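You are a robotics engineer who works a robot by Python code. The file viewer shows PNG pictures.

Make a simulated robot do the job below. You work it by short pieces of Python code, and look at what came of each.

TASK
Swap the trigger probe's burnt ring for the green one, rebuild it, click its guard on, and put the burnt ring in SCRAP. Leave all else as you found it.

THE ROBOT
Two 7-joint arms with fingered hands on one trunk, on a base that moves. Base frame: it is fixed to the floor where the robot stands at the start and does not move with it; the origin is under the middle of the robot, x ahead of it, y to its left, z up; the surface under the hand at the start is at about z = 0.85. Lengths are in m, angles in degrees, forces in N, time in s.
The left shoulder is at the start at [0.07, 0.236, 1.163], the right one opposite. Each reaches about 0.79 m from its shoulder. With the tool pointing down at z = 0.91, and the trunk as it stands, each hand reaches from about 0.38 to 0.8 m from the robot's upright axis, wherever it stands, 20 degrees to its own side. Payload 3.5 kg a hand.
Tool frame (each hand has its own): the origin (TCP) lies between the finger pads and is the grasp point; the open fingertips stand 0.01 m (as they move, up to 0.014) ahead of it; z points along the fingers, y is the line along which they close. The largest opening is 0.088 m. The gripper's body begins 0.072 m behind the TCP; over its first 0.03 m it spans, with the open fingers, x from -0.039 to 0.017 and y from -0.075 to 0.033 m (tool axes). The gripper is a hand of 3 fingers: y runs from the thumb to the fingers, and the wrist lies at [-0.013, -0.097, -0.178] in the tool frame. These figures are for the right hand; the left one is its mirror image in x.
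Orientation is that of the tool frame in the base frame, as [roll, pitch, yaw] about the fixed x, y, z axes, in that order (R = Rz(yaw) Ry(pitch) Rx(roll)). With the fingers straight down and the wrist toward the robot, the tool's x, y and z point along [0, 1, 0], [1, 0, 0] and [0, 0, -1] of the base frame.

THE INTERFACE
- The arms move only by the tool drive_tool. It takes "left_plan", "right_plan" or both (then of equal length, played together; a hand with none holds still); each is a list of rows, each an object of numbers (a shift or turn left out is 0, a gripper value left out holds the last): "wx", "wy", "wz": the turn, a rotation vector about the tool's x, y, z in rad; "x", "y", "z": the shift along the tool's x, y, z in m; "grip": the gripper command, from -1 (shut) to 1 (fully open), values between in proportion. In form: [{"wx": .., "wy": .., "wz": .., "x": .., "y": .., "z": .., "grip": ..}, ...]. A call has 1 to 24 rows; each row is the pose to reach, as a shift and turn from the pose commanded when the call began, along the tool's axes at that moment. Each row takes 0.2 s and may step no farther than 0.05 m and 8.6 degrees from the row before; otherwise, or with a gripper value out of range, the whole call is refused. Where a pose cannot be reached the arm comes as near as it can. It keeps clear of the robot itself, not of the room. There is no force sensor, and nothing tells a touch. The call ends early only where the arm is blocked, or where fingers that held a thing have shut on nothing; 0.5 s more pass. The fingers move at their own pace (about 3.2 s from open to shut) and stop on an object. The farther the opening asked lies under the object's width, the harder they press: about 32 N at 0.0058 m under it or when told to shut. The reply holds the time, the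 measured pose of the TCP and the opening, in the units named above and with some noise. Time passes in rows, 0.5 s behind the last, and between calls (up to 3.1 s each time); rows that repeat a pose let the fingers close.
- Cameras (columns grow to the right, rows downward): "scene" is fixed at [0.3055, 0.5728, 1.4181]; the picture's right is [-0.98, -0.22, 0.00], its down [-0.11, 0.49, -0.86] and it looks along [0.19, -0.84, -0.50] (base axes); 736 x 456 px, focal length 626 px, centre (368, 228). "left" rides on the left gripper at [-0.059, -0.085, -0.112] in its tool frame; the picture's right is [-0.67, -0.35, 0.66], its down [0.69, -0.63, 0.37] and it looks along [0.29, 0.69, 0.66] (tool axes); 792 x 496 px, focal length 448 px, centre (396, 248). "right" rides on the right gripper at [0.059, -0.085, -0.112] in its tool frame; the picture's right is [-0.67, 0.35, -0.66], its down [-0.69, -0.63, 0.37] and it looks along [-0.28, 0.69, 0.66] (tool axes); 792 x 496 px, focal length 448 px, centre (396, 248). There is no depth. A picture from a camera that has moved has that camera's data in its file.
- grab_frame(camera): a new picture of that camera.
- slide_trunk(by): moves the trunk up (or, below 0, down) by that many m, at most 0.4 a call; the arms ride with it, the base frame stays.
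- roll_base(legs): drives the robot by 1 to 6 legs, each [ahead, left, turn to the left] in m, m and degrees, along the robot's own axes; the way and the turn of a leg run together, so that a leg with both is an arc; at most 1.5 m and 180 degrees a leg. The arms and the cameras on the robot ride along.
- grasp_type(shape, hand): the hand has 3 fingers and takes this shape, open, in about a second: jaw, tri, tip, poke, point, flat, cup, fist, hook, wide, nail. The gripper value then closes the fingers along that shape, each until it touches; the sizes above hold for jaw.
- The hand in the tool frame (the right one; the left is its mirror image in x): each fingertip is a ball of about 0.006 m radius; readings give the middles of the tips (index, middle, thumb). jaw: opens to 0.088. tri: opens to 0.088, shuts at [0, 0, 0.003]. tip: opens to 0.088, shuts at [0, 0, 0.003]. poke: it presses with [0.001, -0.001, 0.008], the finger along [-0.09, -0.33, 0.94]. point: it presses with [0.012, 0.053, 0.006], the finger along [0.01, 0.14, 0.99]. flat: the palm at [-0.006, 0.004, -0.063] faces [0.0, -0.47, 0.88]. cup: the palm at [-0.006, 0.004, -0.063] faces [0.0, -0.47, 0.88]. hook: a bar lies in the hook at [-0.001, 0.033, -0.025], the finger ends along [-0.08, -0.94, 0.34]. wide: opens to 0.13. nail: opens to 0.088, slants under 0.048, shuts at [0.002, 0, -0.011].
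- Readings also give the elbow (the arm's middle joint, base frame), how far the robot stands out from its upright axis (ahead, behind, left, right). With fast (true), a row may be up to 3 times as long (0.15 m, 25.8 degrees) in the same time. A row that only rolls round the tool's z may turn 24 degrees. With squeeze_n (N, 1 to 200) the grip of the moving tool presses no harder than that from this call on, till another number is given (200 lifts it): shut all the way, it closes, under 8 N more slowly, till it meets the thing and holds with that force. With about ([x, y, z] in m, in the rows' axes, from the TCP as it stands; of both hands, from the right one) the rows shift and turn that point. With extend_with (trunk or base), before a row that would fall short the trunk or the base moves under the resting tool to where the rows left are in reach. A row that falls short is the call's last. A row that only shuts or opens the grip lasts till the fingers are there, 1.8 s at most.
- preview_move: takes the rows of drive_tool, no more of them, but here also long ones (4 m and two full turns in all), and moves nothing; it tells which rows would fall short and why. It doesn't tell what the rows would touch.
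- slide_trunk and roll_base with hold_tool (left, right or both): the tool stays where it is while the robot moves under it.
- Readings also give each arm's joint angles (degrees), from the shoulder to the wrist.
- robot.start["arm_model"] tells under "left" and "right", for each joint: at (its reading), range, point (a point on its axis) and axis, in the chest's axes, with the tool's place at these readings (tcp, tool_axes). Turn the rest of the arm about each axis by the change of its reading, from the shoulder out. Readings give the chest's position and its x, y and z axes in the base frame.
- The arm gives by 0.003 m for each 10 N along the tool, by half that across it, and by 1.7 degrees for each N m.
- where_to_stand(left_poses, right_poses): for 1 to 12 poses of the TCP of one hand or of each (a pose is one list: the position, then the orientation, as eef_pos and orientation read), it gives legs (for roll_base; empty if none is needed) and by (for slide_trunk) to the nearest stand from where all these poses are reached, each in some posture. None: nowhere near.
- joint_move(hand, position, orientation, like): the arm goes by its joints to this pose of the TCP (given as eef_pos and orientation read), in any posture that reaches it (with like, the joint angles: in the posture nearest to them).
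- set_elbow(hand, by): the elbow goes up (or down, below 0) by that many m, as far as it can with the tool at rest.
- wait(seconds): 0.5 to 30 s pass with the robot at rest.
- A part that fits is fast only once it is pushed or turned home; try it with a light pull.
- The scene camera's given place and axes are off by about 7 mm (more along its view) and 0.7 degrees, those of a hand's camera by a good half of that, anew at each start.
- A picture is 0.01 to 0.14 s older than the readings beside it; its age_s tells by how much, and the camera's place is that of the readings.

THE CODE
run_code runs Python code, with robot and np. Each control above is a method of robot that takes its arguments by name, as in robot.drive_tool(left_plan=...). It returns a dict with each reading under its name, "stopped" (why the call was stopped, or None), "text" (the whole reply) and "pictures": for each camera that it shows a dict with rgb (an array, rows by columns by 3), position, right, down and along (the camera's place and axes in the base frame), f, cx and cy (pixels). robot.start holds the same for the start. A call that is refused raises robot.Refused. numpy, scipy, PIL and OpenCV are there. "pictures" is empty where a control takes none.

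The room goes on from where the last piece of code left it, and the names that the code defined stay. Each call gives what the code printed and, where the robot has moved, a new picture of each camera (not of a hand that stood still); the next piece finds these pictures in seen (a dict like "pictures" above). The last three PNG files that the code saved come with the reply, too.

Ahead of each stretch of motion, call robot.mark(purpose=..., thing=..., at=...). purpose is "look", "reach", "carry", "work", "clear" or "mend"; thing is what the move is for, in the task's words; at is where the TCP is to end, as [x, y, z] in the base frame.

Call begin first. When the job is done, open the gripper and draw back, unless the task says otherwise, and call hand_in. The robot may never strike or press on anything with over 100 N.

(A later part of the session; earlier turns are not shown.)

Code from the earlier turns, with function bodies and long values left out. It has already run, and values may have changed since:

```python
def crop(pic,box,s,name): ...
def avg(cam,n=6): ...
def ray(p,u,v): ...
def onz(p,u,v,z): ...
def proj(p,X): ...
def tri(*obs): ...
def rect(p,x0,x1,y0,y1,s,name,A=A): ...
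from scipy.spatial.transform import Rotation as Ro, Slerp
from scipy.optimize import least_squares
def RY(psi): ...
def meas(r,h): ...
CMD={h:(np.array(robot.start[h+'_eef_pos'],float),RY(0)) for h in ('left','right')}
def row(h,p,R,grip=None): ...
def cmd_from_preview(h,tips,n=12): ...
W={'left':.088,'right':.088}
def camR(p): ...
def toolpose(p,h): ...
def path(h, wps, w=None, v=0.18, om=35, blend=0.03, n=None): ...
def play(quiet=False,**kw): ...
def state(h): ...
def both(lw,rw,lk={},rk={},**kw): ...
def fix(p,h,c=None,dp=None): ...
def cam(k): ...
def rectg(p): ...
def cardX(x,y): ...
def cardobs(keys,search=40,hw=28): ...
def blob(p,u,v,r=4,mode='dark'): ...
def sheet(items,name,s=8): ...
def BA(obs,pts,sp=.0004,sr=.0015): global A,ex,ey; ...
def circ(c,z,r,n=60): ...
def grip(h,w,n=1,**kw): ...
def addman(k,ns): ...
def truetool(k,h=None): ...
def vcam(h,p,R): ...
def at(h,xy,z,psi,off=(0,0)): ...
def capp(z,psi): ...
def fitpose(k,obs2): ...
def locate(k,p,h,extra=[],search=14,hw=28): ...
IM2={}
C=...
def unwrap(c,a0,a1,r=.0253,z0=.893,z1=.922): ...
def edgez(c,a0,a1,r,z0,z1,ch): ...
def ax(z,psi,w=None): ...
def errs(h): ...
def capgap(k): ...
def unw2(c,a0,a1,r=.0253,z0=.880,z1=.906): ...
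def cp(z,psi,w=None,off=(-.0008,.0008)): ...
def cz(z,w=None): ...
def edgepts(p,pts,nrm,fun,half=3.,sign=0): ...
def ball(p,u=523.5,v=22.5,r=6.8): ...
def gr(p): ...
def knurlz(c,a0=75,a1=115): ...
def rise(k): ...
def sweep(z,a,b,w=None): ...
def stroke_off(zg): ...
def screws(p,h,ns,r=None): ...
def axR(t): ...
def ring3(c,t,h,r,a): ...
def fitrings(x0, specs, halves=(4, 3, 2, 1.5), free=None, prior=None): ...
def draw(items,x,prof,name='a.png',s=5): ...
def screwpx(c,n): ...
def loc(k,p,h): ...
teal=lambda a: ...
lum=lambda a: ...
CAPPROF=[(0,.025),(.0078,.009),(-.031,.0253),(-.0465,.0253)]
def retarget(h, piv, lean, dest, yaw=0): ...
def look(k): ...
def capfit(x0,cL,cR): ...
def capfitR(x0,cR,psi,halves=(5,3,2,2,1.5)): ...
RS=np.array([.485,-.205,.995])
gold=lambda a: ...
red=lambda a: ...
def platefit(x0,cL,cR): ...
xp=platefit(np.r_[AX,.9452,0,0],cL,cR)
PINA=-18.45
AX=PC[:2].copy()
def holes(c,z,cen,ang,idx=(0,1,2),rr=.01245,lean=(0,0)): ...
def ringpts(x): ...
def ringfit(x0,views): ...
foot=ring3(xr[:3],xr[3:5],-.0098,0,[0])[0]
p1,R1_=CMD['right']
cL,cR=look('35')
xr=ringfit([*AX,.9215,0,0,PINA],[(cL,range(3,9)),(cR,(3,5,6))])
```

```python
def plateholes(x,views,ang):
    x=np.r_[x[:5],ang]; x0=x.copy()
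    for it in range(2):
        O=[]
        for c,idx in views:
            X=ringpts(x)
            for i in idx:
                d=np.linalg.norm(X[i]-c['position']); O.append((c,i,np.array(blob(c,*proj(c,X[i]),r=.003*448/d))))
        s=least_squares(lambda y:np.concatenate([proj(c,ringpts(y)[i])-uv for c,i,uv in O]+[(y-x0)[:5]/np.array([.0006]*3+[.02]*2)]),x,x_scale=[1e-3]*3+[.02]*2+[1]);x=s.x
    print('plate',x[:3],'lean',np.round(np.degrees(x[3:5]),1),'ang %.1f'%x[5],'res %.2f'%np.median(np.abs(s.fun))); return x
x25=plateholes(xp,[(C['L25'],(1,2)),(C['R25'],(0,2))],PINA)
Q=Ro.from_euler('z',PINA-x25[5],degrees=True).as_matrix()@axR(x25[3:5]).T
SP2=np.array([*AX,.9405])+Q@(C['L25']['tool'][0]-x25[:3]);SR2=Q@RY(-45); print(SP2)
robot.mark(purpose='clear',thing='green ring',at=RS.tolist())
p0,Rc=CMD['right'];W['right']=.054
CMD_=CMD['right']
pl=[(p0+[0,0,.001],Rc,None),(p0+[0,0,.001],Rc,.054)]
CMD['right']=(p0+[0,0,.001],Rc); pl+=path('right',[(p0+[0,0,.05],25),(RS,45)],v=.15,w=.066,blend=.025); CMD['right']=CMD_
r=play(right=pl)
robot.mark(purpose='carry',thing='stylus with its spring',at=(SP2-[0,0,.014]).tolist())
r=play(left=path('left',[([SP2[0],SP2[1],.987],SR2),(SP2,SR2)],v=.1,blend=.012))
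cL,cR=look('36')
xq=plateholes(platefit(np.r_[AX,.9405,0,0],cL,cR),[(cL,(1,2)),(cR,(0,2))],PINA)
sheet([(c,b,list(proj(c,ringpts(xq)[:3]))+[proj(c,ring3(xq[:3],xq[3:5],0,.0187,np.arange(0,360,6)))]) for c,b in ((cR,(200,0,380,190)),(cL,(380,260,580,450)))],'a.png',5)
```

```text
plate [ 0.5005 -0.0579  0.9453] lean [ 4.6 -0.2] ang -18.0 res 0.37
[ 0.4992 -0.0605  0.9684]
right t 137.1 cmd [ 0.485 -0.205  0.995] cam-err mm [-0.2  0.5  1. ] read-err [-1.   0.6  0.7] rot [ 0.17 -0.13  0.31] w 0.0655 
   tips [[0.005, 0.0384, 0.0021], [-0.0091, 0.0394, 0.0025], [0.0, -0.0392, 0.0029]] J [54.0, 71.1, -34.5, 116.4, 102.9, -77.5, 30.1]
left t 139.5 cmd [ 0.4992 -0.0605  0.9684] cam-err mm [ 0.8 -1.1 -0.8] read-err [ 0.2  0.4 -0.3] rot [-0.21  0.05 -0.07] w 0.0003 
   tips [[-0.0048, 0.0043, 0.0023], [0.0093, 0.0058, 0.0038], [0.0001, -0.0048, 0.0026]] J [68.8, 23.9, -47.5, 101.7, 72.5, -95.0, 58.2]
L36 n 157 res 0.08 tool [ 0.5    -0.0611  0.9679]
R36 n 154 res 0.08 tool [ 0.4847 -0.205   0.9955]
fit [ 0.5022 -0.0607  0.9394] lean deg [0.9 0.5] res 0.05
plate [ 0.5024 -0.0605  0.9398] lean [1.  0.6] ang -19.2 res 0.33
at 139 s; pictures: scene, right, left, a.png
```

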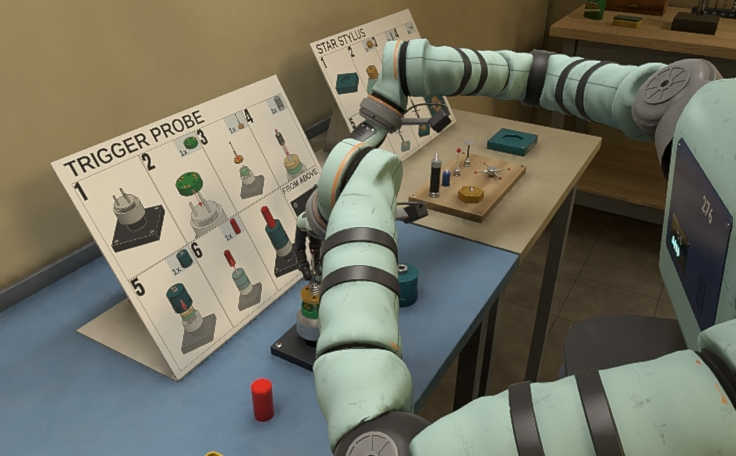

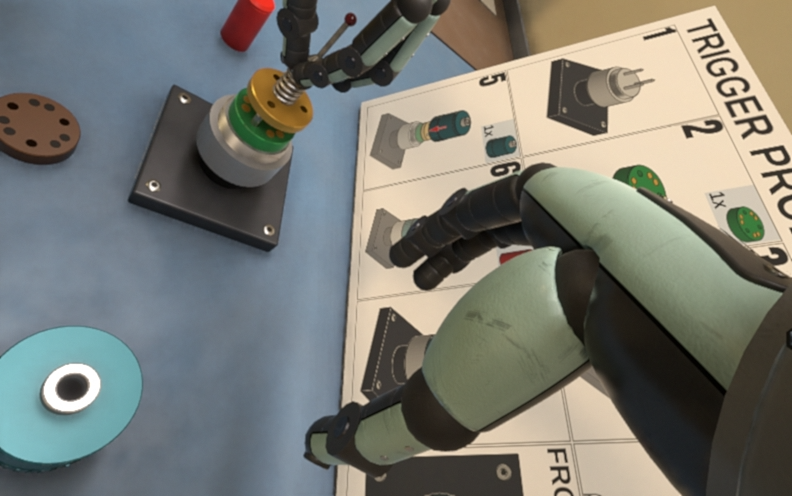

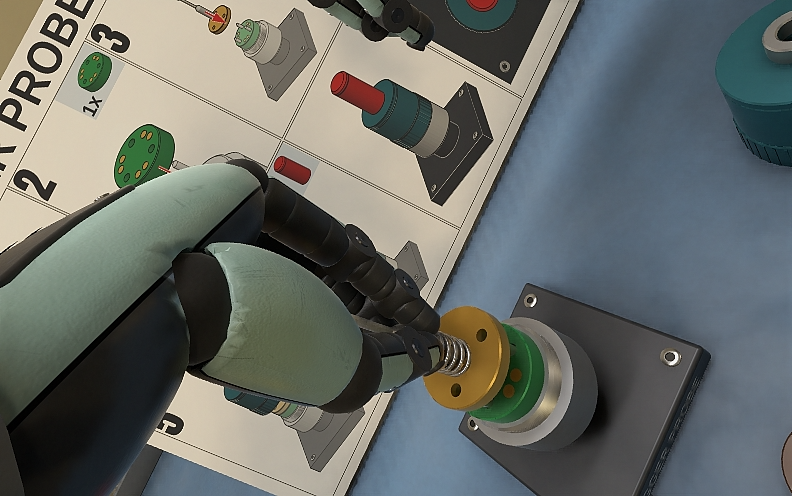

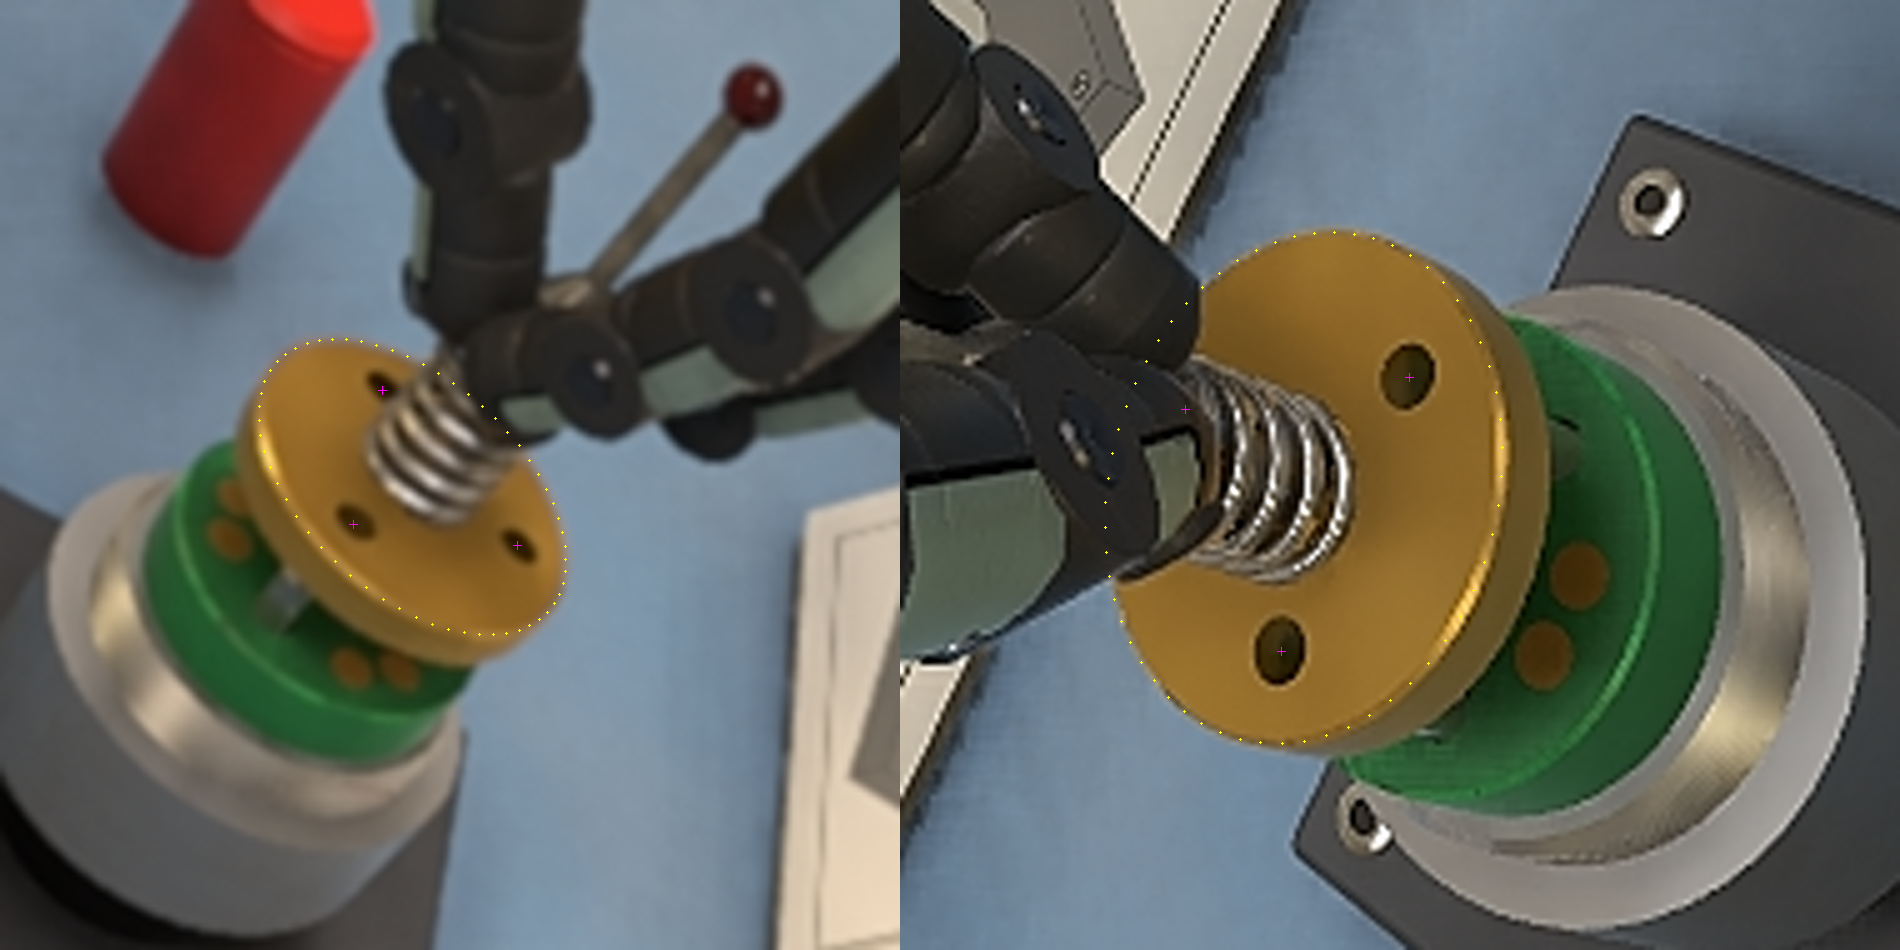

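```python
p1,R1_=retarget('left',xq[:3]-[.0001,.0001,.0002],xq[3:5]*.7,[*AX,.9363],yaw=.5)
r=play(left=path('left',[(p1,R1_)],n=3))
cL,cR=look('37')
xa=platefit(np.r_[AX,.9363,0,0],cL,cR);xq=plateholes(xa,[(cL,(1,2)),(cR,(0,2))],PINA)
d=AX-(xa[:2]+xq[:2])/2; print(d*1e3)
if np.linalg.norm(d)<.0008 and abs(xq[5]-PINA)<2.5:
    p1=p1+[*d*.8,0]
    r=play(left=[(p1-[0,0,z],R1_,None) for z in (.0005,.002,.0035,.005,.0065)])
    cL,cR=look('38'); xa=platefit(np.r_[AX,.9298,0,0],cL,cR)
sheet([(c,b,[proj(c,ring3(xa[:3],xa[3:5],0,.0187,np.arange(0,360,6)))]) for c,b in ((cR,(200,0,380,190)),(cL,(380,260,580,450)))],'a.png',5)
```

```text
left t 140.3 cmd [ 0.4985 -0.0597  0.965 ] cam-err mm [ 1.3 -0.2 -1.5] read-err [ 1.   0.5 -0.9] rot [ 0.17  0.14 -0.01] w 0.0003 
   tips [[-0.0048, 0.0043, 0.0023], [0.0093, 0.0058, 0.0038], [0.0001, -0.0048, 0.0026]] J [68.7, 23.8, -48.1, 102.2, 71.5, -95.7, 59.0]
L37 n 156 res 0.09 tool [ 0.4991 -0.06    0.9649]
R37 n 156 res 0.09 tool [ 0.4846 -0.2053  0.9955]
fit [ 0.5016 -0.0592  0.9364] lean deg [ 0.1 -0.5] res 0.10
plate [ 0.5018 -0.059   0.9367] lean [ 0.3 -0.3] ang -18.7 res 0.25
[ 0.2357 -0.4188]
left t 141.6 cmd [ 0.4987 -0.0601  0.9585] cam-err mm [ 1.6 -0.7 -1.2] read-err [ 1.1  0.2 -0.2] rot [0.21 0.18 0.04] w 0.0003 
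   tips [[-0.0048, 0.0043, 0.0023], [0.0093, 0.0058, 0.0038], [0.0001, -0.0048, 0.0026]] J [68.0, 23.6, -48.5, 101.8, 70.4, -94.8, 58.6]
L38 n 144 res 0.09 tool [ 0.4994 -0.0608  0.9583]
R38 n 153 res 0.09 tool [ 0.4846 -0.2052  0.9955]
fit [ 0.502  -0.0601  0.9297] lean deg [ 0.2 -0.4] res 0.09
at 142 s; pictures: scene, left, a.png
```

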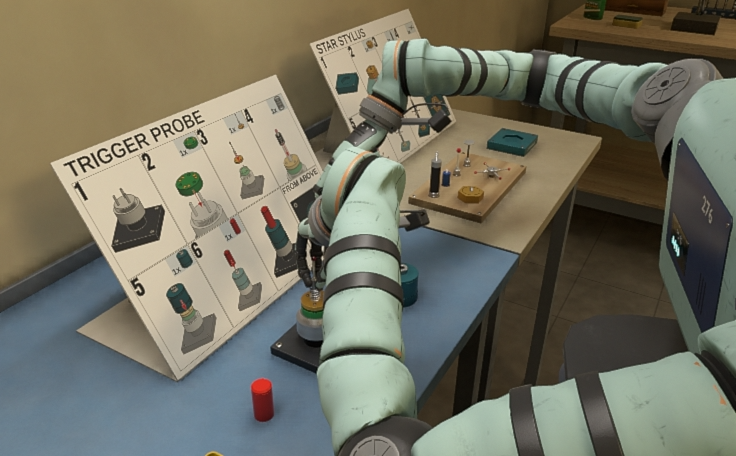

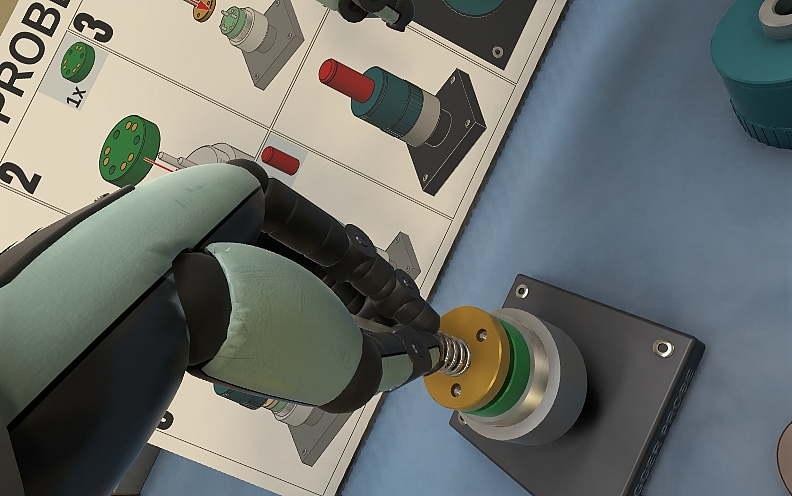

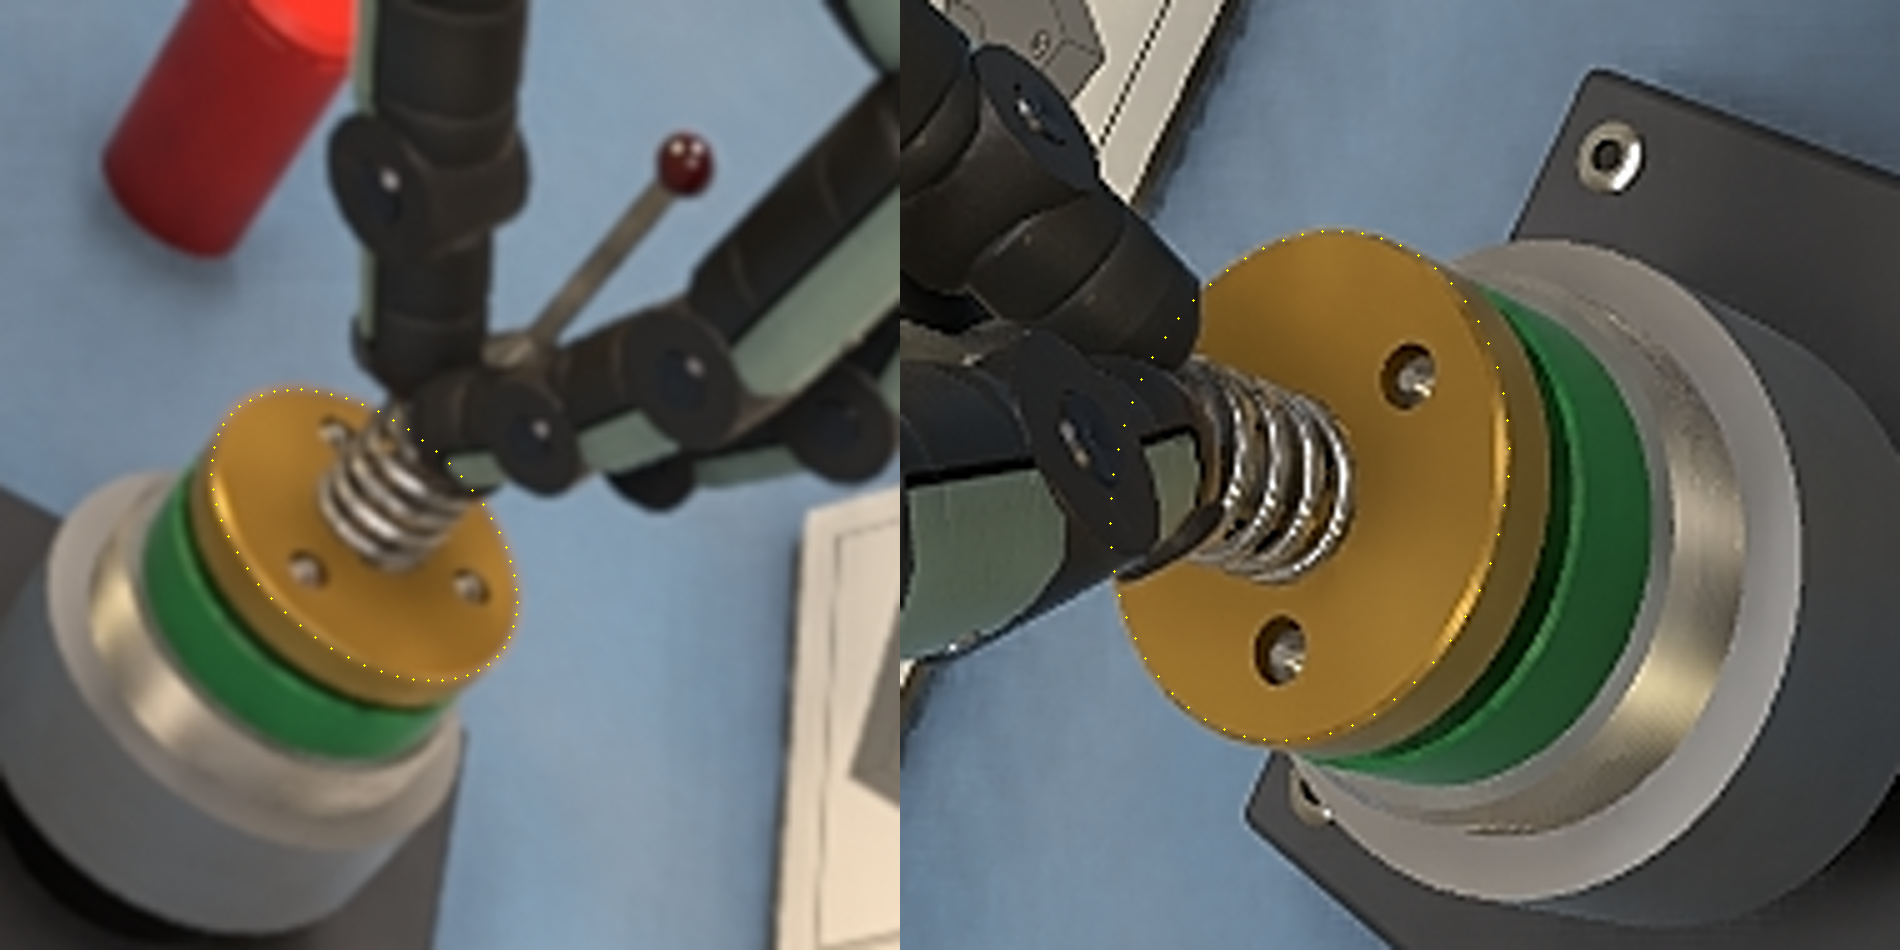

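```python
p1,R1_=CMD['left']; p2=p1+[0,.0004,-.0036]
r=play(left=[(p1+[0,.0003,-.0015],R1_,None),(p1+[0,.0004,-.0028],R1_,None),(p2,R1_,None),(p2,R1_,.034)])
cL,cR=look('39'); xa=platefit(np.r_[AX,.9268,0,0],cL,cR)
LS=np.array([.525,.075,1.0])
if abs(xa[2]-.9268)<.001:
    robot.mark(purpose='clear',thing='stylus with its spring',at=LS.tolist())
    r=play(left=path('left',[([p2[0],p2[1],1.025],-45),([.515,.02,1.025],-48),(LS,-50)],w=.045,v=.13,blend=.018))
    cL,cR=look('40')
sheet([(C['L22'],(500,0,680,200),[]),(cL,(500,0,680,200),[])],'a.png',5)
sheet([(C['R23'],(185,15,350,200),[]),(cR,(185,15,350,200),[])],'b.png',5)
BALL,e=tri((cL,*ball(cL,*proj(cL,[*AX,.9875]))),(cR,*ball(cR,*proj(cR,[*AX,.9875]),6.5))); print(BALL,e)
```

```text
left t 143.6 cmd [ 0.4987 -0.0597  0.9549] cam-err mm [ 0.5 -1.5  0.2] read-err [-0.7 -0.6  1.2] rot [ 0.17  0.14 -0.08] w 0.0344 
   tips [[-0.0056, 0.0234, 0.0032], [0.0086, 0.0229, 0.0032], [0.0, -0.0233, 0.0015]] J [67.6, 23.6, -48.7, 101.9, 70.0, -94.5, 58.4]
L39 n 127 res 0.07 tool [ 0.499  -0.0604  0.9554]
R39 n 149 res 0.08 tool [ 0.4846 -0.2052  0.9955]
fit [ 0.502  -0.0594  0.927 ] lean deg [-0.9 -0.3] res 0.09
left t 146.3 cmd [0.525 0.075 1.   ] cam-err mm [ 1.   1.  -0.5] read-err [-0.4  0.6 -1.9] rot [-0.02 -0.08  0.33] w 0.0438 
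   tips [[-0.0043, 0.0272, 0.0026], [0.0093, 0.0277, 0.0029], [0.0003, -0.0293, 0.0016]] J [63.5, 41.3, -34.0, 103.8, 94.4, -96.8, 39.7]
L40 n 164 res 0.11 tool [0.5254 0.0753 0.9998]
R40 n 151 res 0.08 tool [ 0.4845 -0.2047  0.9957]
[ 0.5022 -0.0588  0.9874] [0.00016419820804076512, 0.00016419820804072316]
at 146 s; pictures: scene, left, a.png, b.png
```

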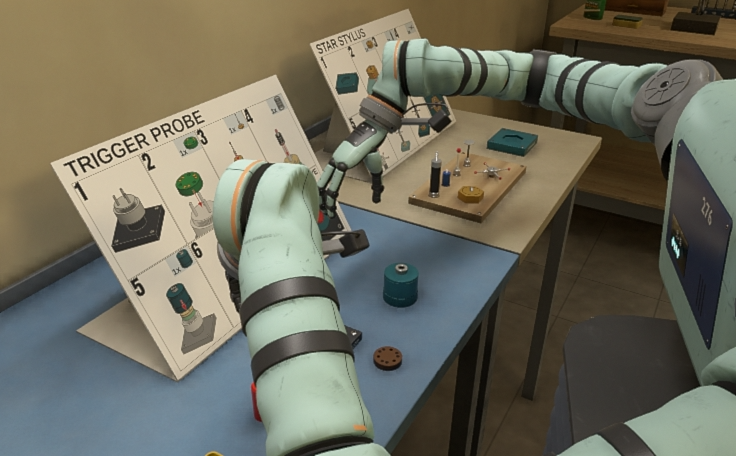

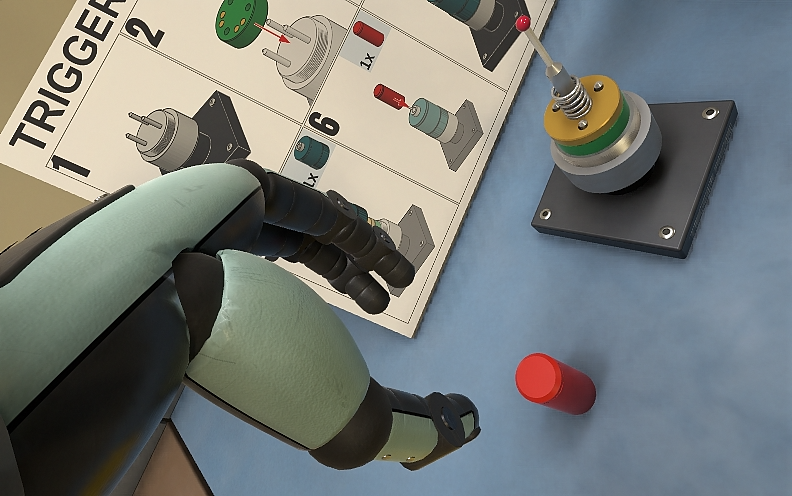

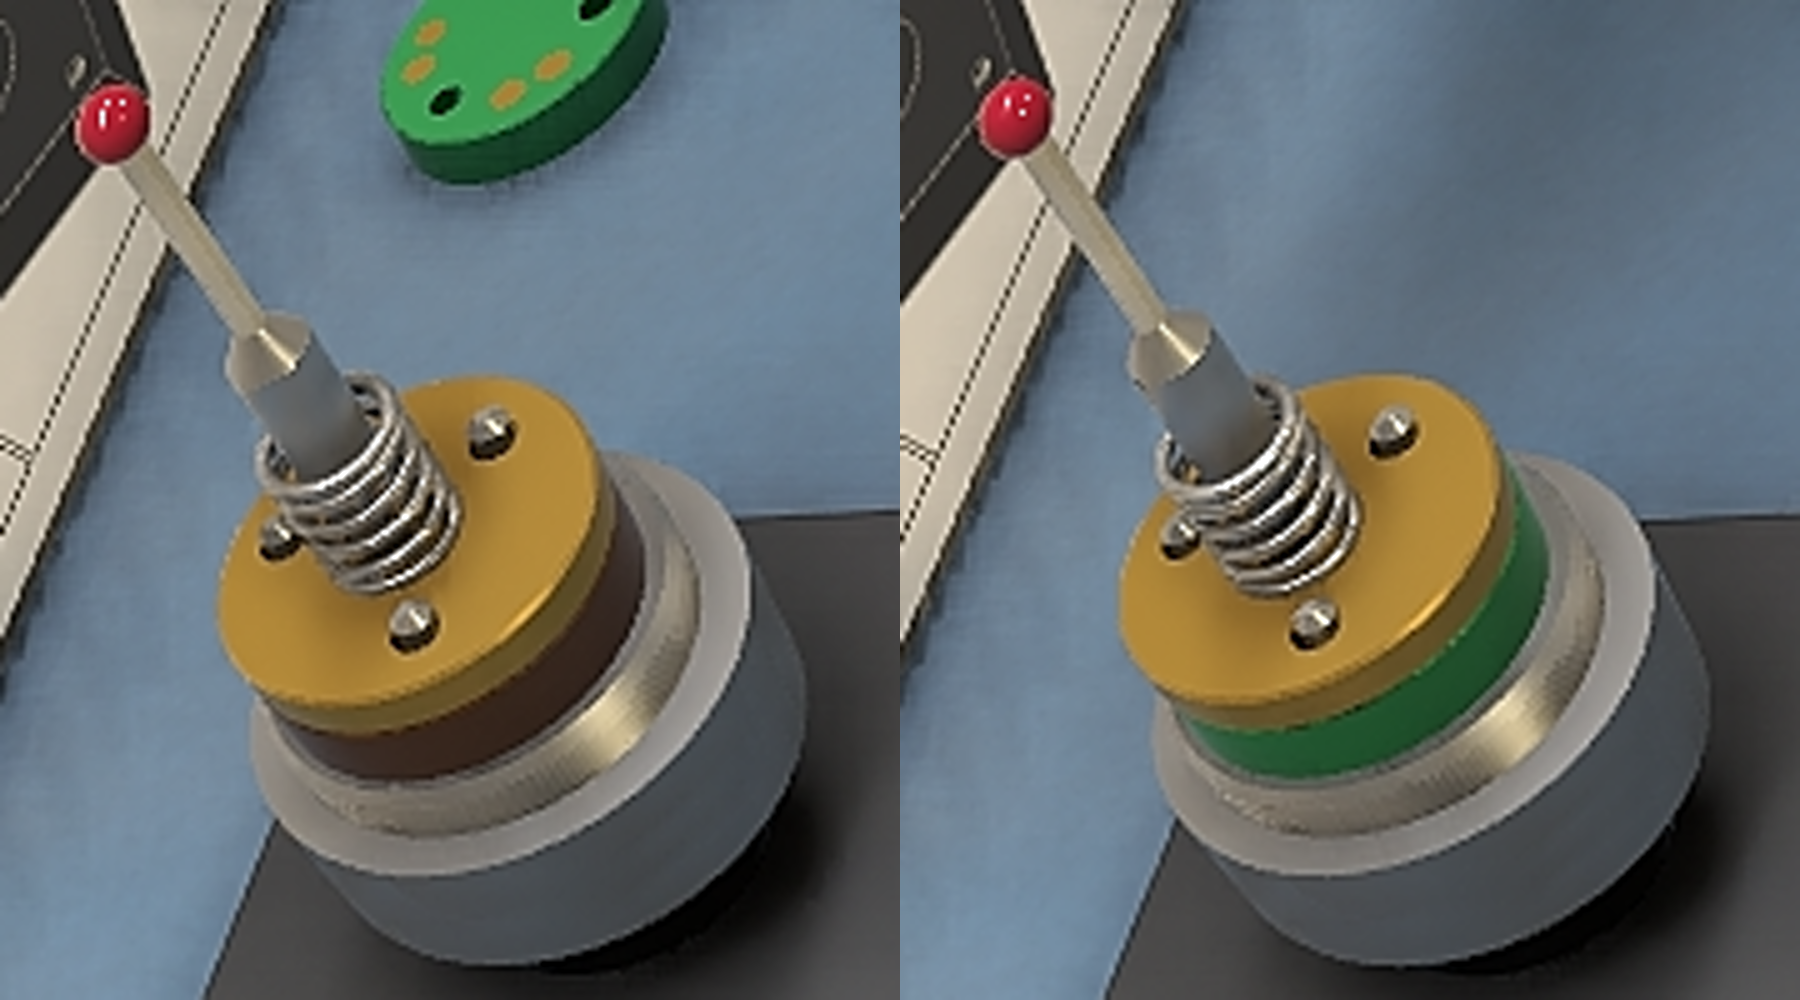

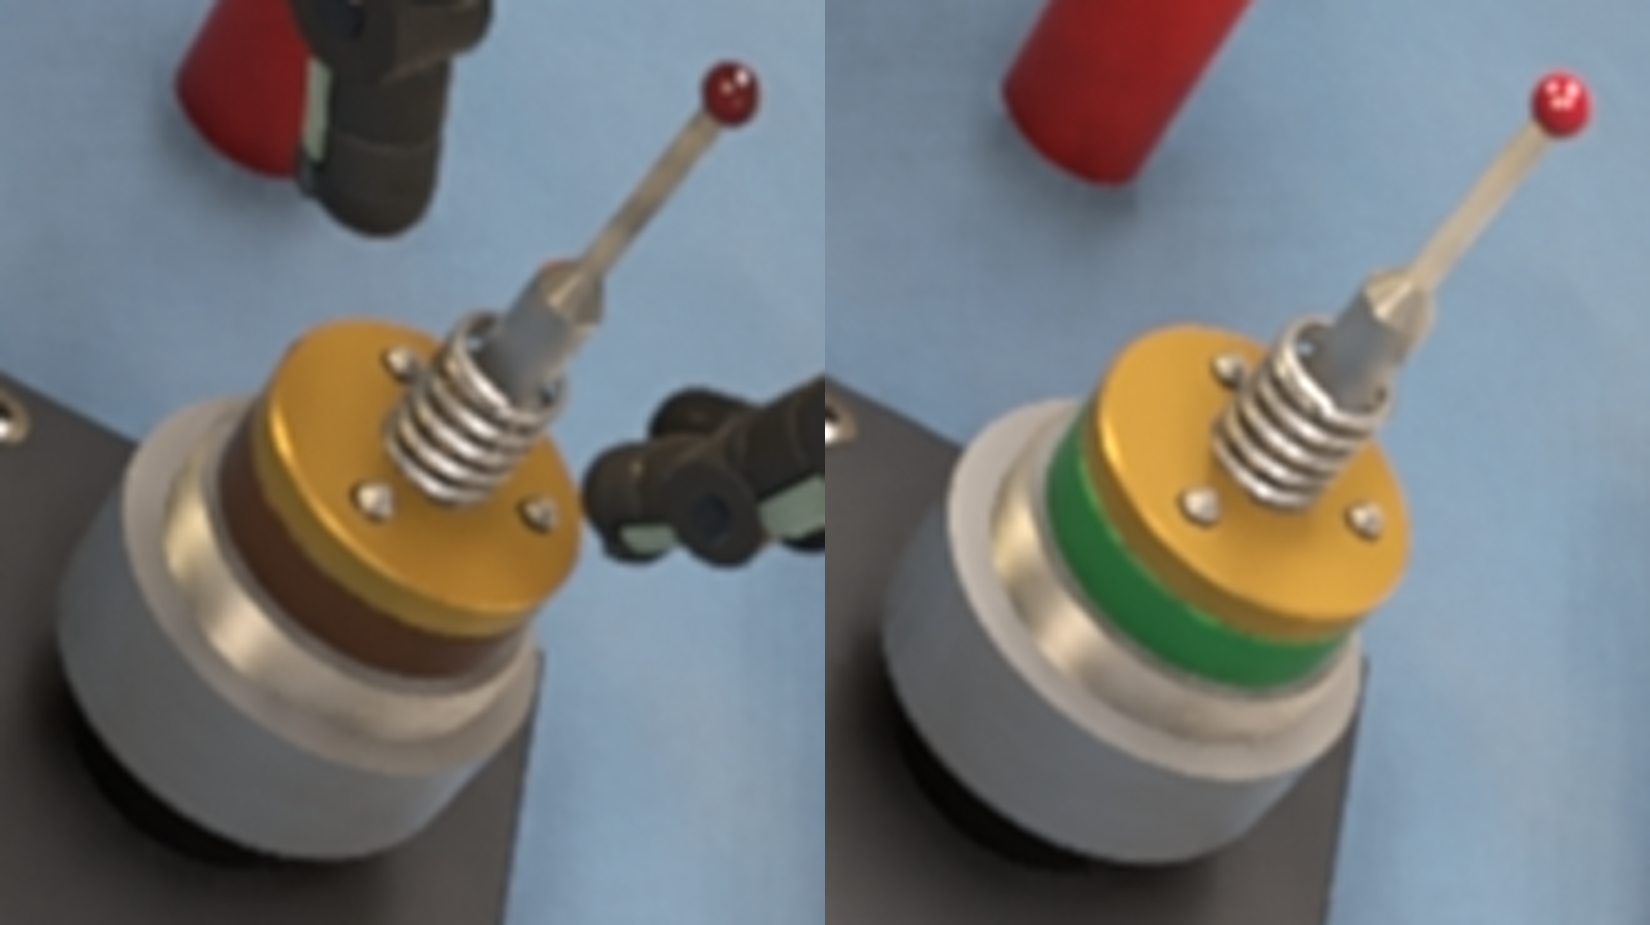

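```python
cR=C['R40'];c2=C['L25']
xc=fitrings([.4095,-.196,.8965,0,0],[(cR,0,.025,np.r_[-60:130:4],teal,-1),(cR,.0078,.009,np.r_[0:360:8],teal,1),(c2,0,.025,np.r_[-50:0:3],teal,-1),(c2,-.0465,.0253,np.r_[30:85:3],teal,-1)],halves=(6,4,3,2),prior=[1,1,1,.001,.001])
draw([(cR,(0,315,160,485)),(c2,(690,0,792,190))],xc,CAPPROF,s=5)
```

```text
fit [ 0.4101 -0.1949  0.8969] lean deg [-0.3 -1.9] res 0.29
at 146 s; pictures: a.png
```

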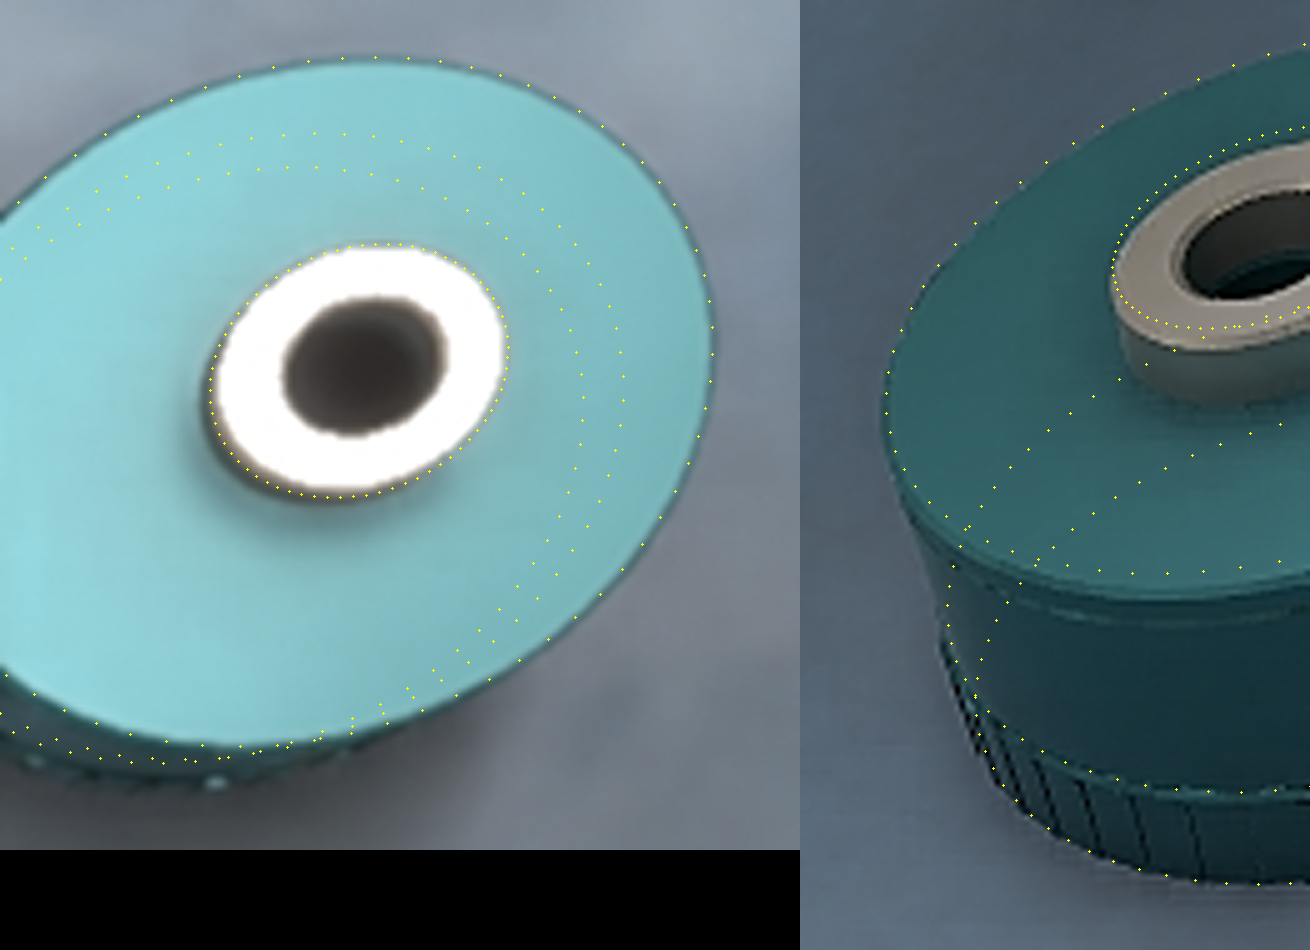

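```python
OFF=(-.0019,.0003)
CP=at('right',[.4102,-.1950],.8835,60,OFF)
robot.mark(purpose='reach',thing='probe cap',at=CP.tolist())
pl=path('right',[([*CP[:2],.945],60),(CP,None)],v=.14,blend=.025,w=.068)
r=play(right=pl+[(CP,RY(60),0.)],squeeze_n=16)
cR=loc('R41',avg('right'),'right'); x41=capfitR(np.r_[.410,-.1947,.8965,0,0],cR,60)
OV=at('right',AX,1.036,132,OFF)
print(robot.preview_move(right_plan=[row('right',CP+[0,0,.05],RY(62)),row('right',[.45,-.14,1.04],RY(100)),row('right',OV+[0,0,.012],RY(132)),row('right',OV-[0,0,.09],RY(132))])['text'][:80])
draw([(cR,(225,240,465,450))],x41,CAPPROF,s=4)
```

```text
right t 150.0 cmd [ 0.4084 -0.1943  0.8835] cam-err mm [-1.3  1.1  0.4] read-err [-2.2  1.7 -1. ] rot [ 0.19  0.08 -0.12] w 0.0419 
   tips [[0.0048, 0.0265, 0.0039], [-0.0093, 0.0281, 0.0033], [0.0003, -0.0292, 0.0024]] J [33.0, 68.6, -33.8, 125.1, 92.5, -66.4, 11.5]
R41 n 38 res 0.10 tool [ 0.4071 -0.1938  0.8841]
fit [ 0.4093 -0.1967  0.8973] lean deg [0.3 0.1] res 0.33
every row is in reach
right fingertips at the last pose, as now bent (base frame
at 150 s; pictures: scene, right, a.png
```

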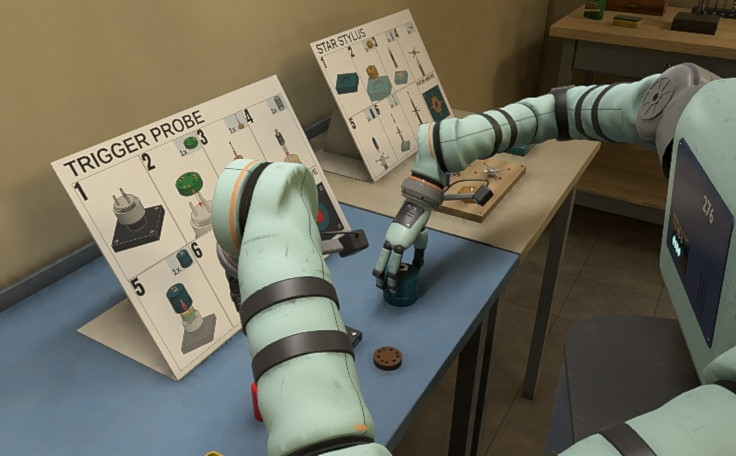

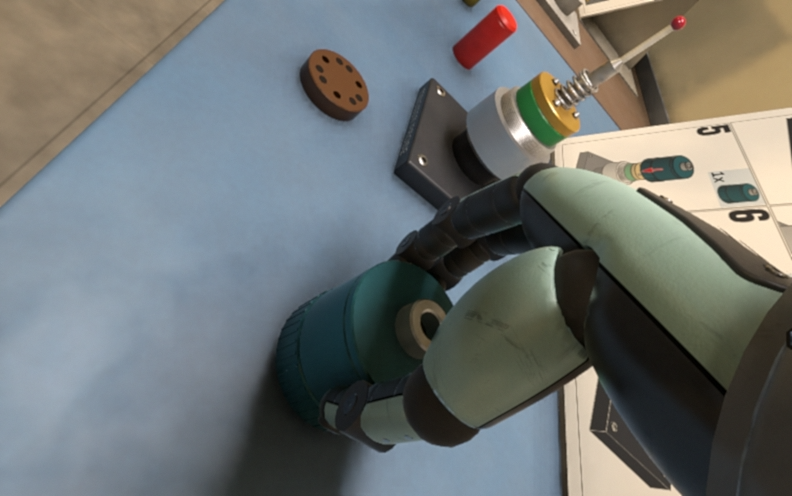

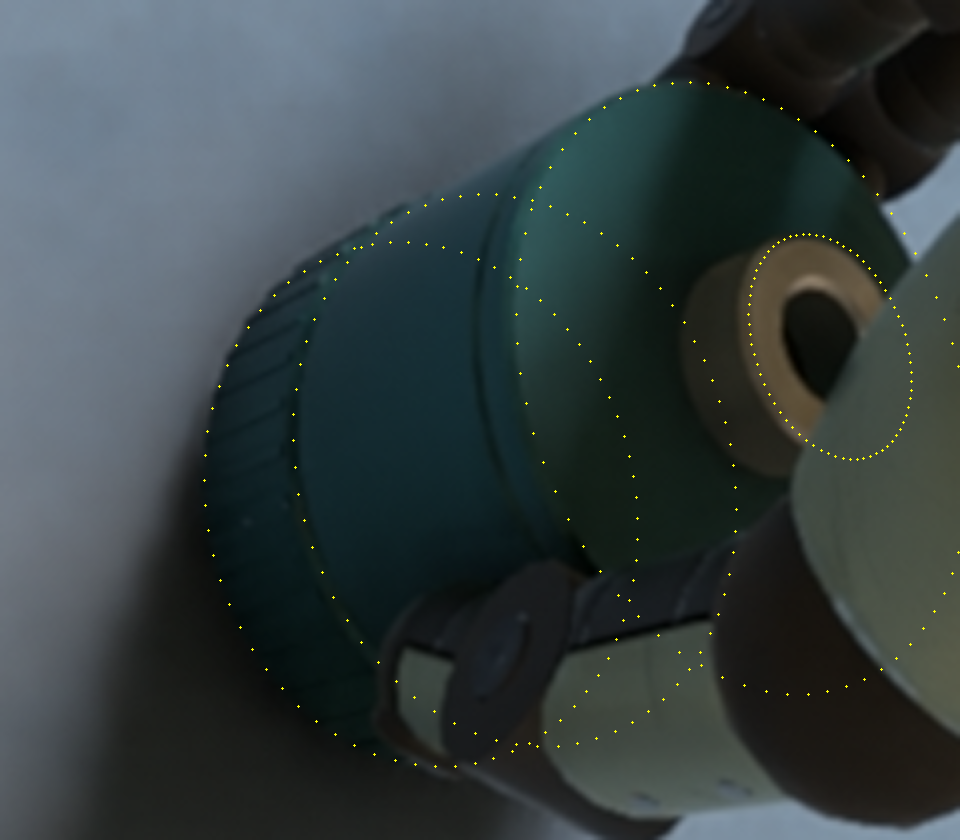

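```python
OV=at('right',AX,.988,132,(-.0024,0))
robot.mark(purpose='carry',thing='probe cap',at=[*OV[:2],.94])
pl=path('right',[(CP+[0,0,.07],66),([.44,-.15,1.045],100),([*OV[:2],1.048],132),(OV,None)],v=.14,blend=.018)
print(len(pl)); r=play(right=pl)
cL,cR=look('42')
def capfit2(x0,cL,cR,psi,top=True,halves=(5,3,2,2,1.5)):
    d=psi-140
    sp=[(cL,-.0465,.0253,np.r_[55:110:2],teal,-1),(cR,0,.025,np.r_[125:205:4]+d,teal,-1),(cR,-.0004,.025,np.r_[235:300:4]+d,lum,-1),(cR,-.0465,.0253,np.r_[230:320:4]+d,teal,-1)]
    if top: sp+=[(cL,0,.0250,np.r_[5:40:3],teal,-1),(cL,-.0004,.025,np.r_[55:100:3],lum,-1)]
    return fitrings(x0,sp,halves=halves)
x42=capfit2(np.r_[AX,1.001,0,0],cL,cR,132)
draw([(cL,(430,0,680,210)),(cR,(185,240,465,450))],x42,CAPPROF,s=3.8)
```

```text
17
right t 153.9 cmd [ 0.5002 -0.0611  0.988 ] cam-err mm [-0.   1.2  0.5] read-err [ 0.6  0.6 -0.6] rot [ 0.17 -0.11  0.03] w 0.0414 
   tips [[0.0048, 0.0265, 0.0039], [-0.0082, 0.0283, 0.0032], [0.0003, -0.0292, 0.0024]] J [78.9, 34.0, -48.0, 71.2, 150.4, -121.4, -36.0]
L42 n 135 res 0.09 tool [0.5253 0.0762 1.0002]
R42 n 3 res 0.05 tool [ 0.5    -0.06    0.9886]
fit [ 0.5027 -0.0575  1.    ] lean deg [-0.9  0.9] res 0.44
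at 154 s; pictures: scene, right
```

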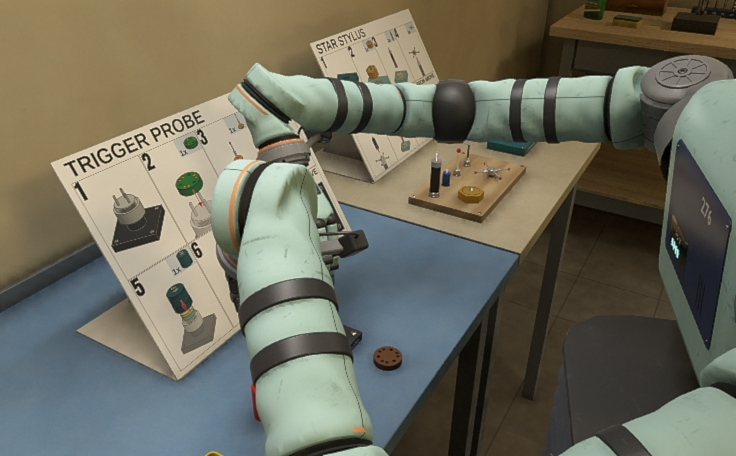

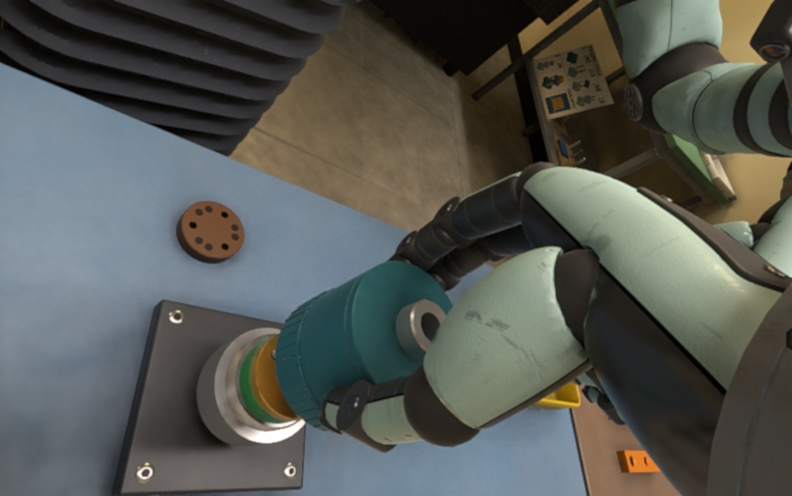

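View /workdir/runs/start0/a.png

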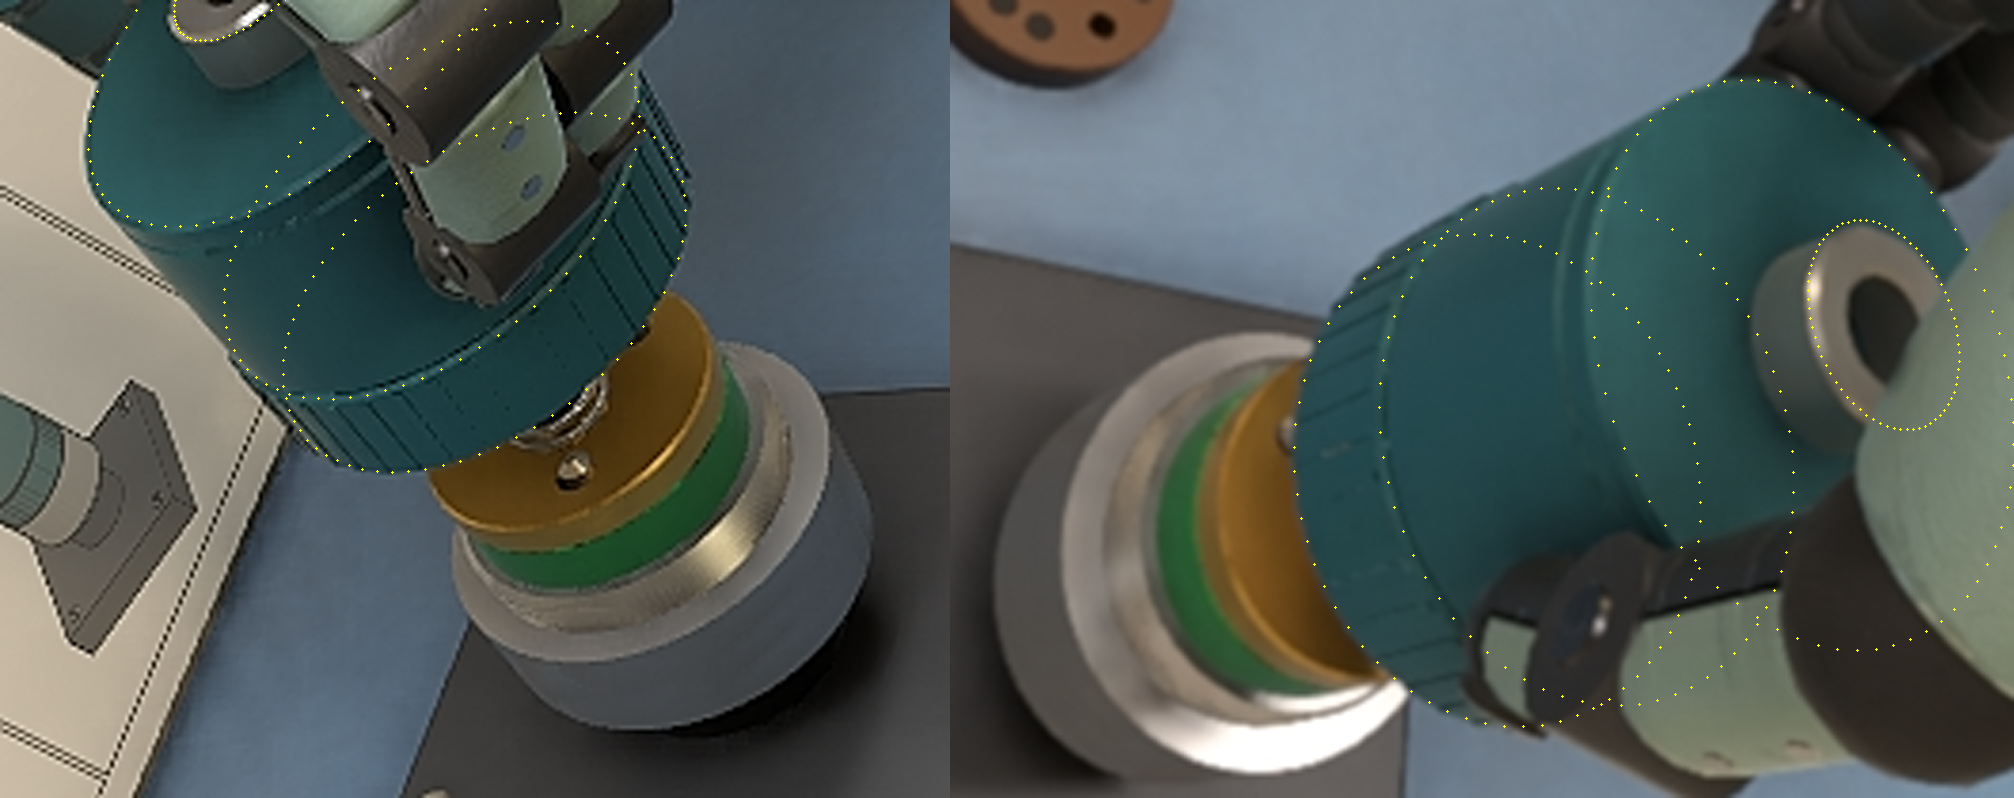

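```python
for kl,kr,z in (('L17','R17',.9503),('L18_2','R18',.9515),('L14_1','R14',.9502)):
    c=loc(kl+'b',IM2[kl][0],'left'); capfit2(np.r_[AX,z,0,0],c,cam(kr),140); capfitR(np.r_[AX,z,0,0],cam(kr),140)
capfitR(x42,cR,132)
```

```text
L17b n 131 res 0.08 tool [0.5251 0.0745 1.0003]
fit [ 0.502  -0.0596  0.9501] lean deg [-0.2 -0. ] res 0.28
fit [ 0.5027 -0.0613  0.9524] lean deg [-0.2 -0.6] res 0.22
L18_2b n 131 res 0.08 tool [0.5247 0.0744 1.0006]
fit [ 0.5021 -0.0596  0.9513] lean deg [-0.2 -0.1] res 0.36
fit [ 0.5027 -0.0617  0.9542] lean deg [-0.3 -0.9] res 0.22
L14_1b n 130 res 0.08 tool [0.5254 0.0741 1.0002]
fit [ 0.502  -0.0596  0.9501] lean deg [-0.2 -0. ] res 0.31
fit [ 0.5026 -0.0615  0.9528] lean deg [-0.1 -0.7] res 0.20
fit [ 0.5027 -0.0587  1.0012] lean deg [-0.8  0.1] res 0.29
at 154 s; pictures: none, as the robot has not moved
```

```python
p1,R1_=retarget('right',x42[:3],x42[3:5]+[.003,0],[.5021,-.0592,.998])
r=play(right=[(p1-[0,0,z],R1_,None) for z in (0,.001,.003,.005,.008,.011)])
cL,cR=look('43'); x43=capfit2(np.r_[AX,.987,0,0],cL,cR,132)
e,w=errs('right')
if abs(x43[2]-.987)<.001 and np.linalg.norm(x43[:2]-[.5021,-.0592])<.0012:
    p1,R1_=retarget('right',x43[:3],(x43[3:5]+[.003,0])*.7,[.5021,-.0593,.984])
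    r=play(right=[(p1-[0,0,z],R1_,None) for z in (0,.004,.009,.014,.018,.020)])
    cL,cR=look('44'); x43=capfit2(np.r_[AX,.964,0,0],cL,cR,132)
draw([(cL,(460,0,680,210)),(cR,(205,240,465,450))],x43,CAPPROF,s=3.8)
```

```text
right t 155.3 cmd [ 0.4994 -0.0626  0.975 ] cam-err mm [-0.9  1.3  1.8] read-err [-0.  -0.5  0.4] rot [ 0.2   0.07 -0.04] w 0.0405 
   tips [[0.0048, 0.0265, 0.0039], [-0.0082, 0.0283, 0.0032], [-0.0017, -0.0292, 0.0018]] J [77.1, 33.7, -47.5, 70.9, 149.6, -120.8, -37.5]
L43 n 139 res 0.10 tool [0.5254 0.0761 1.0001]
R43 n 3 res 0.07 tool [ 0.4991 -0.0621  0.9755]
fit [ 0.5025 -0.0592  0.9865] lean deg [ 0.9 -0.2] res 0.32
right t 156.9 cmd [ 0.4992 -0.0628  0.9525] cam-err mm [-1.5  1.1  0.8] read-err [-0.9 -0.2  0.6] rot [ 0.11 -0.14  0.06] w 0.0405 
   tips [[0.0048, 0.026, 0.0028], [-0.0082, 0.0283, 0.0032], [0.0003, -0.0287, 0.0032]] J [74.5, 32.9, -47.1, 71.4, 145.6, -119.1, -39.7]
L44 n 139 res 0.09 tool [0.5254 0.0761 1.0001]
R44 n 3 res 0.04 tool [ 0.4985 -0.0618  0.9531]
fit [ 0.5019 -0.0594  0.9642] lean deg [ 0.4 -0.1] res 0.30
at 157 s; pictures: scene, right, a.png
```

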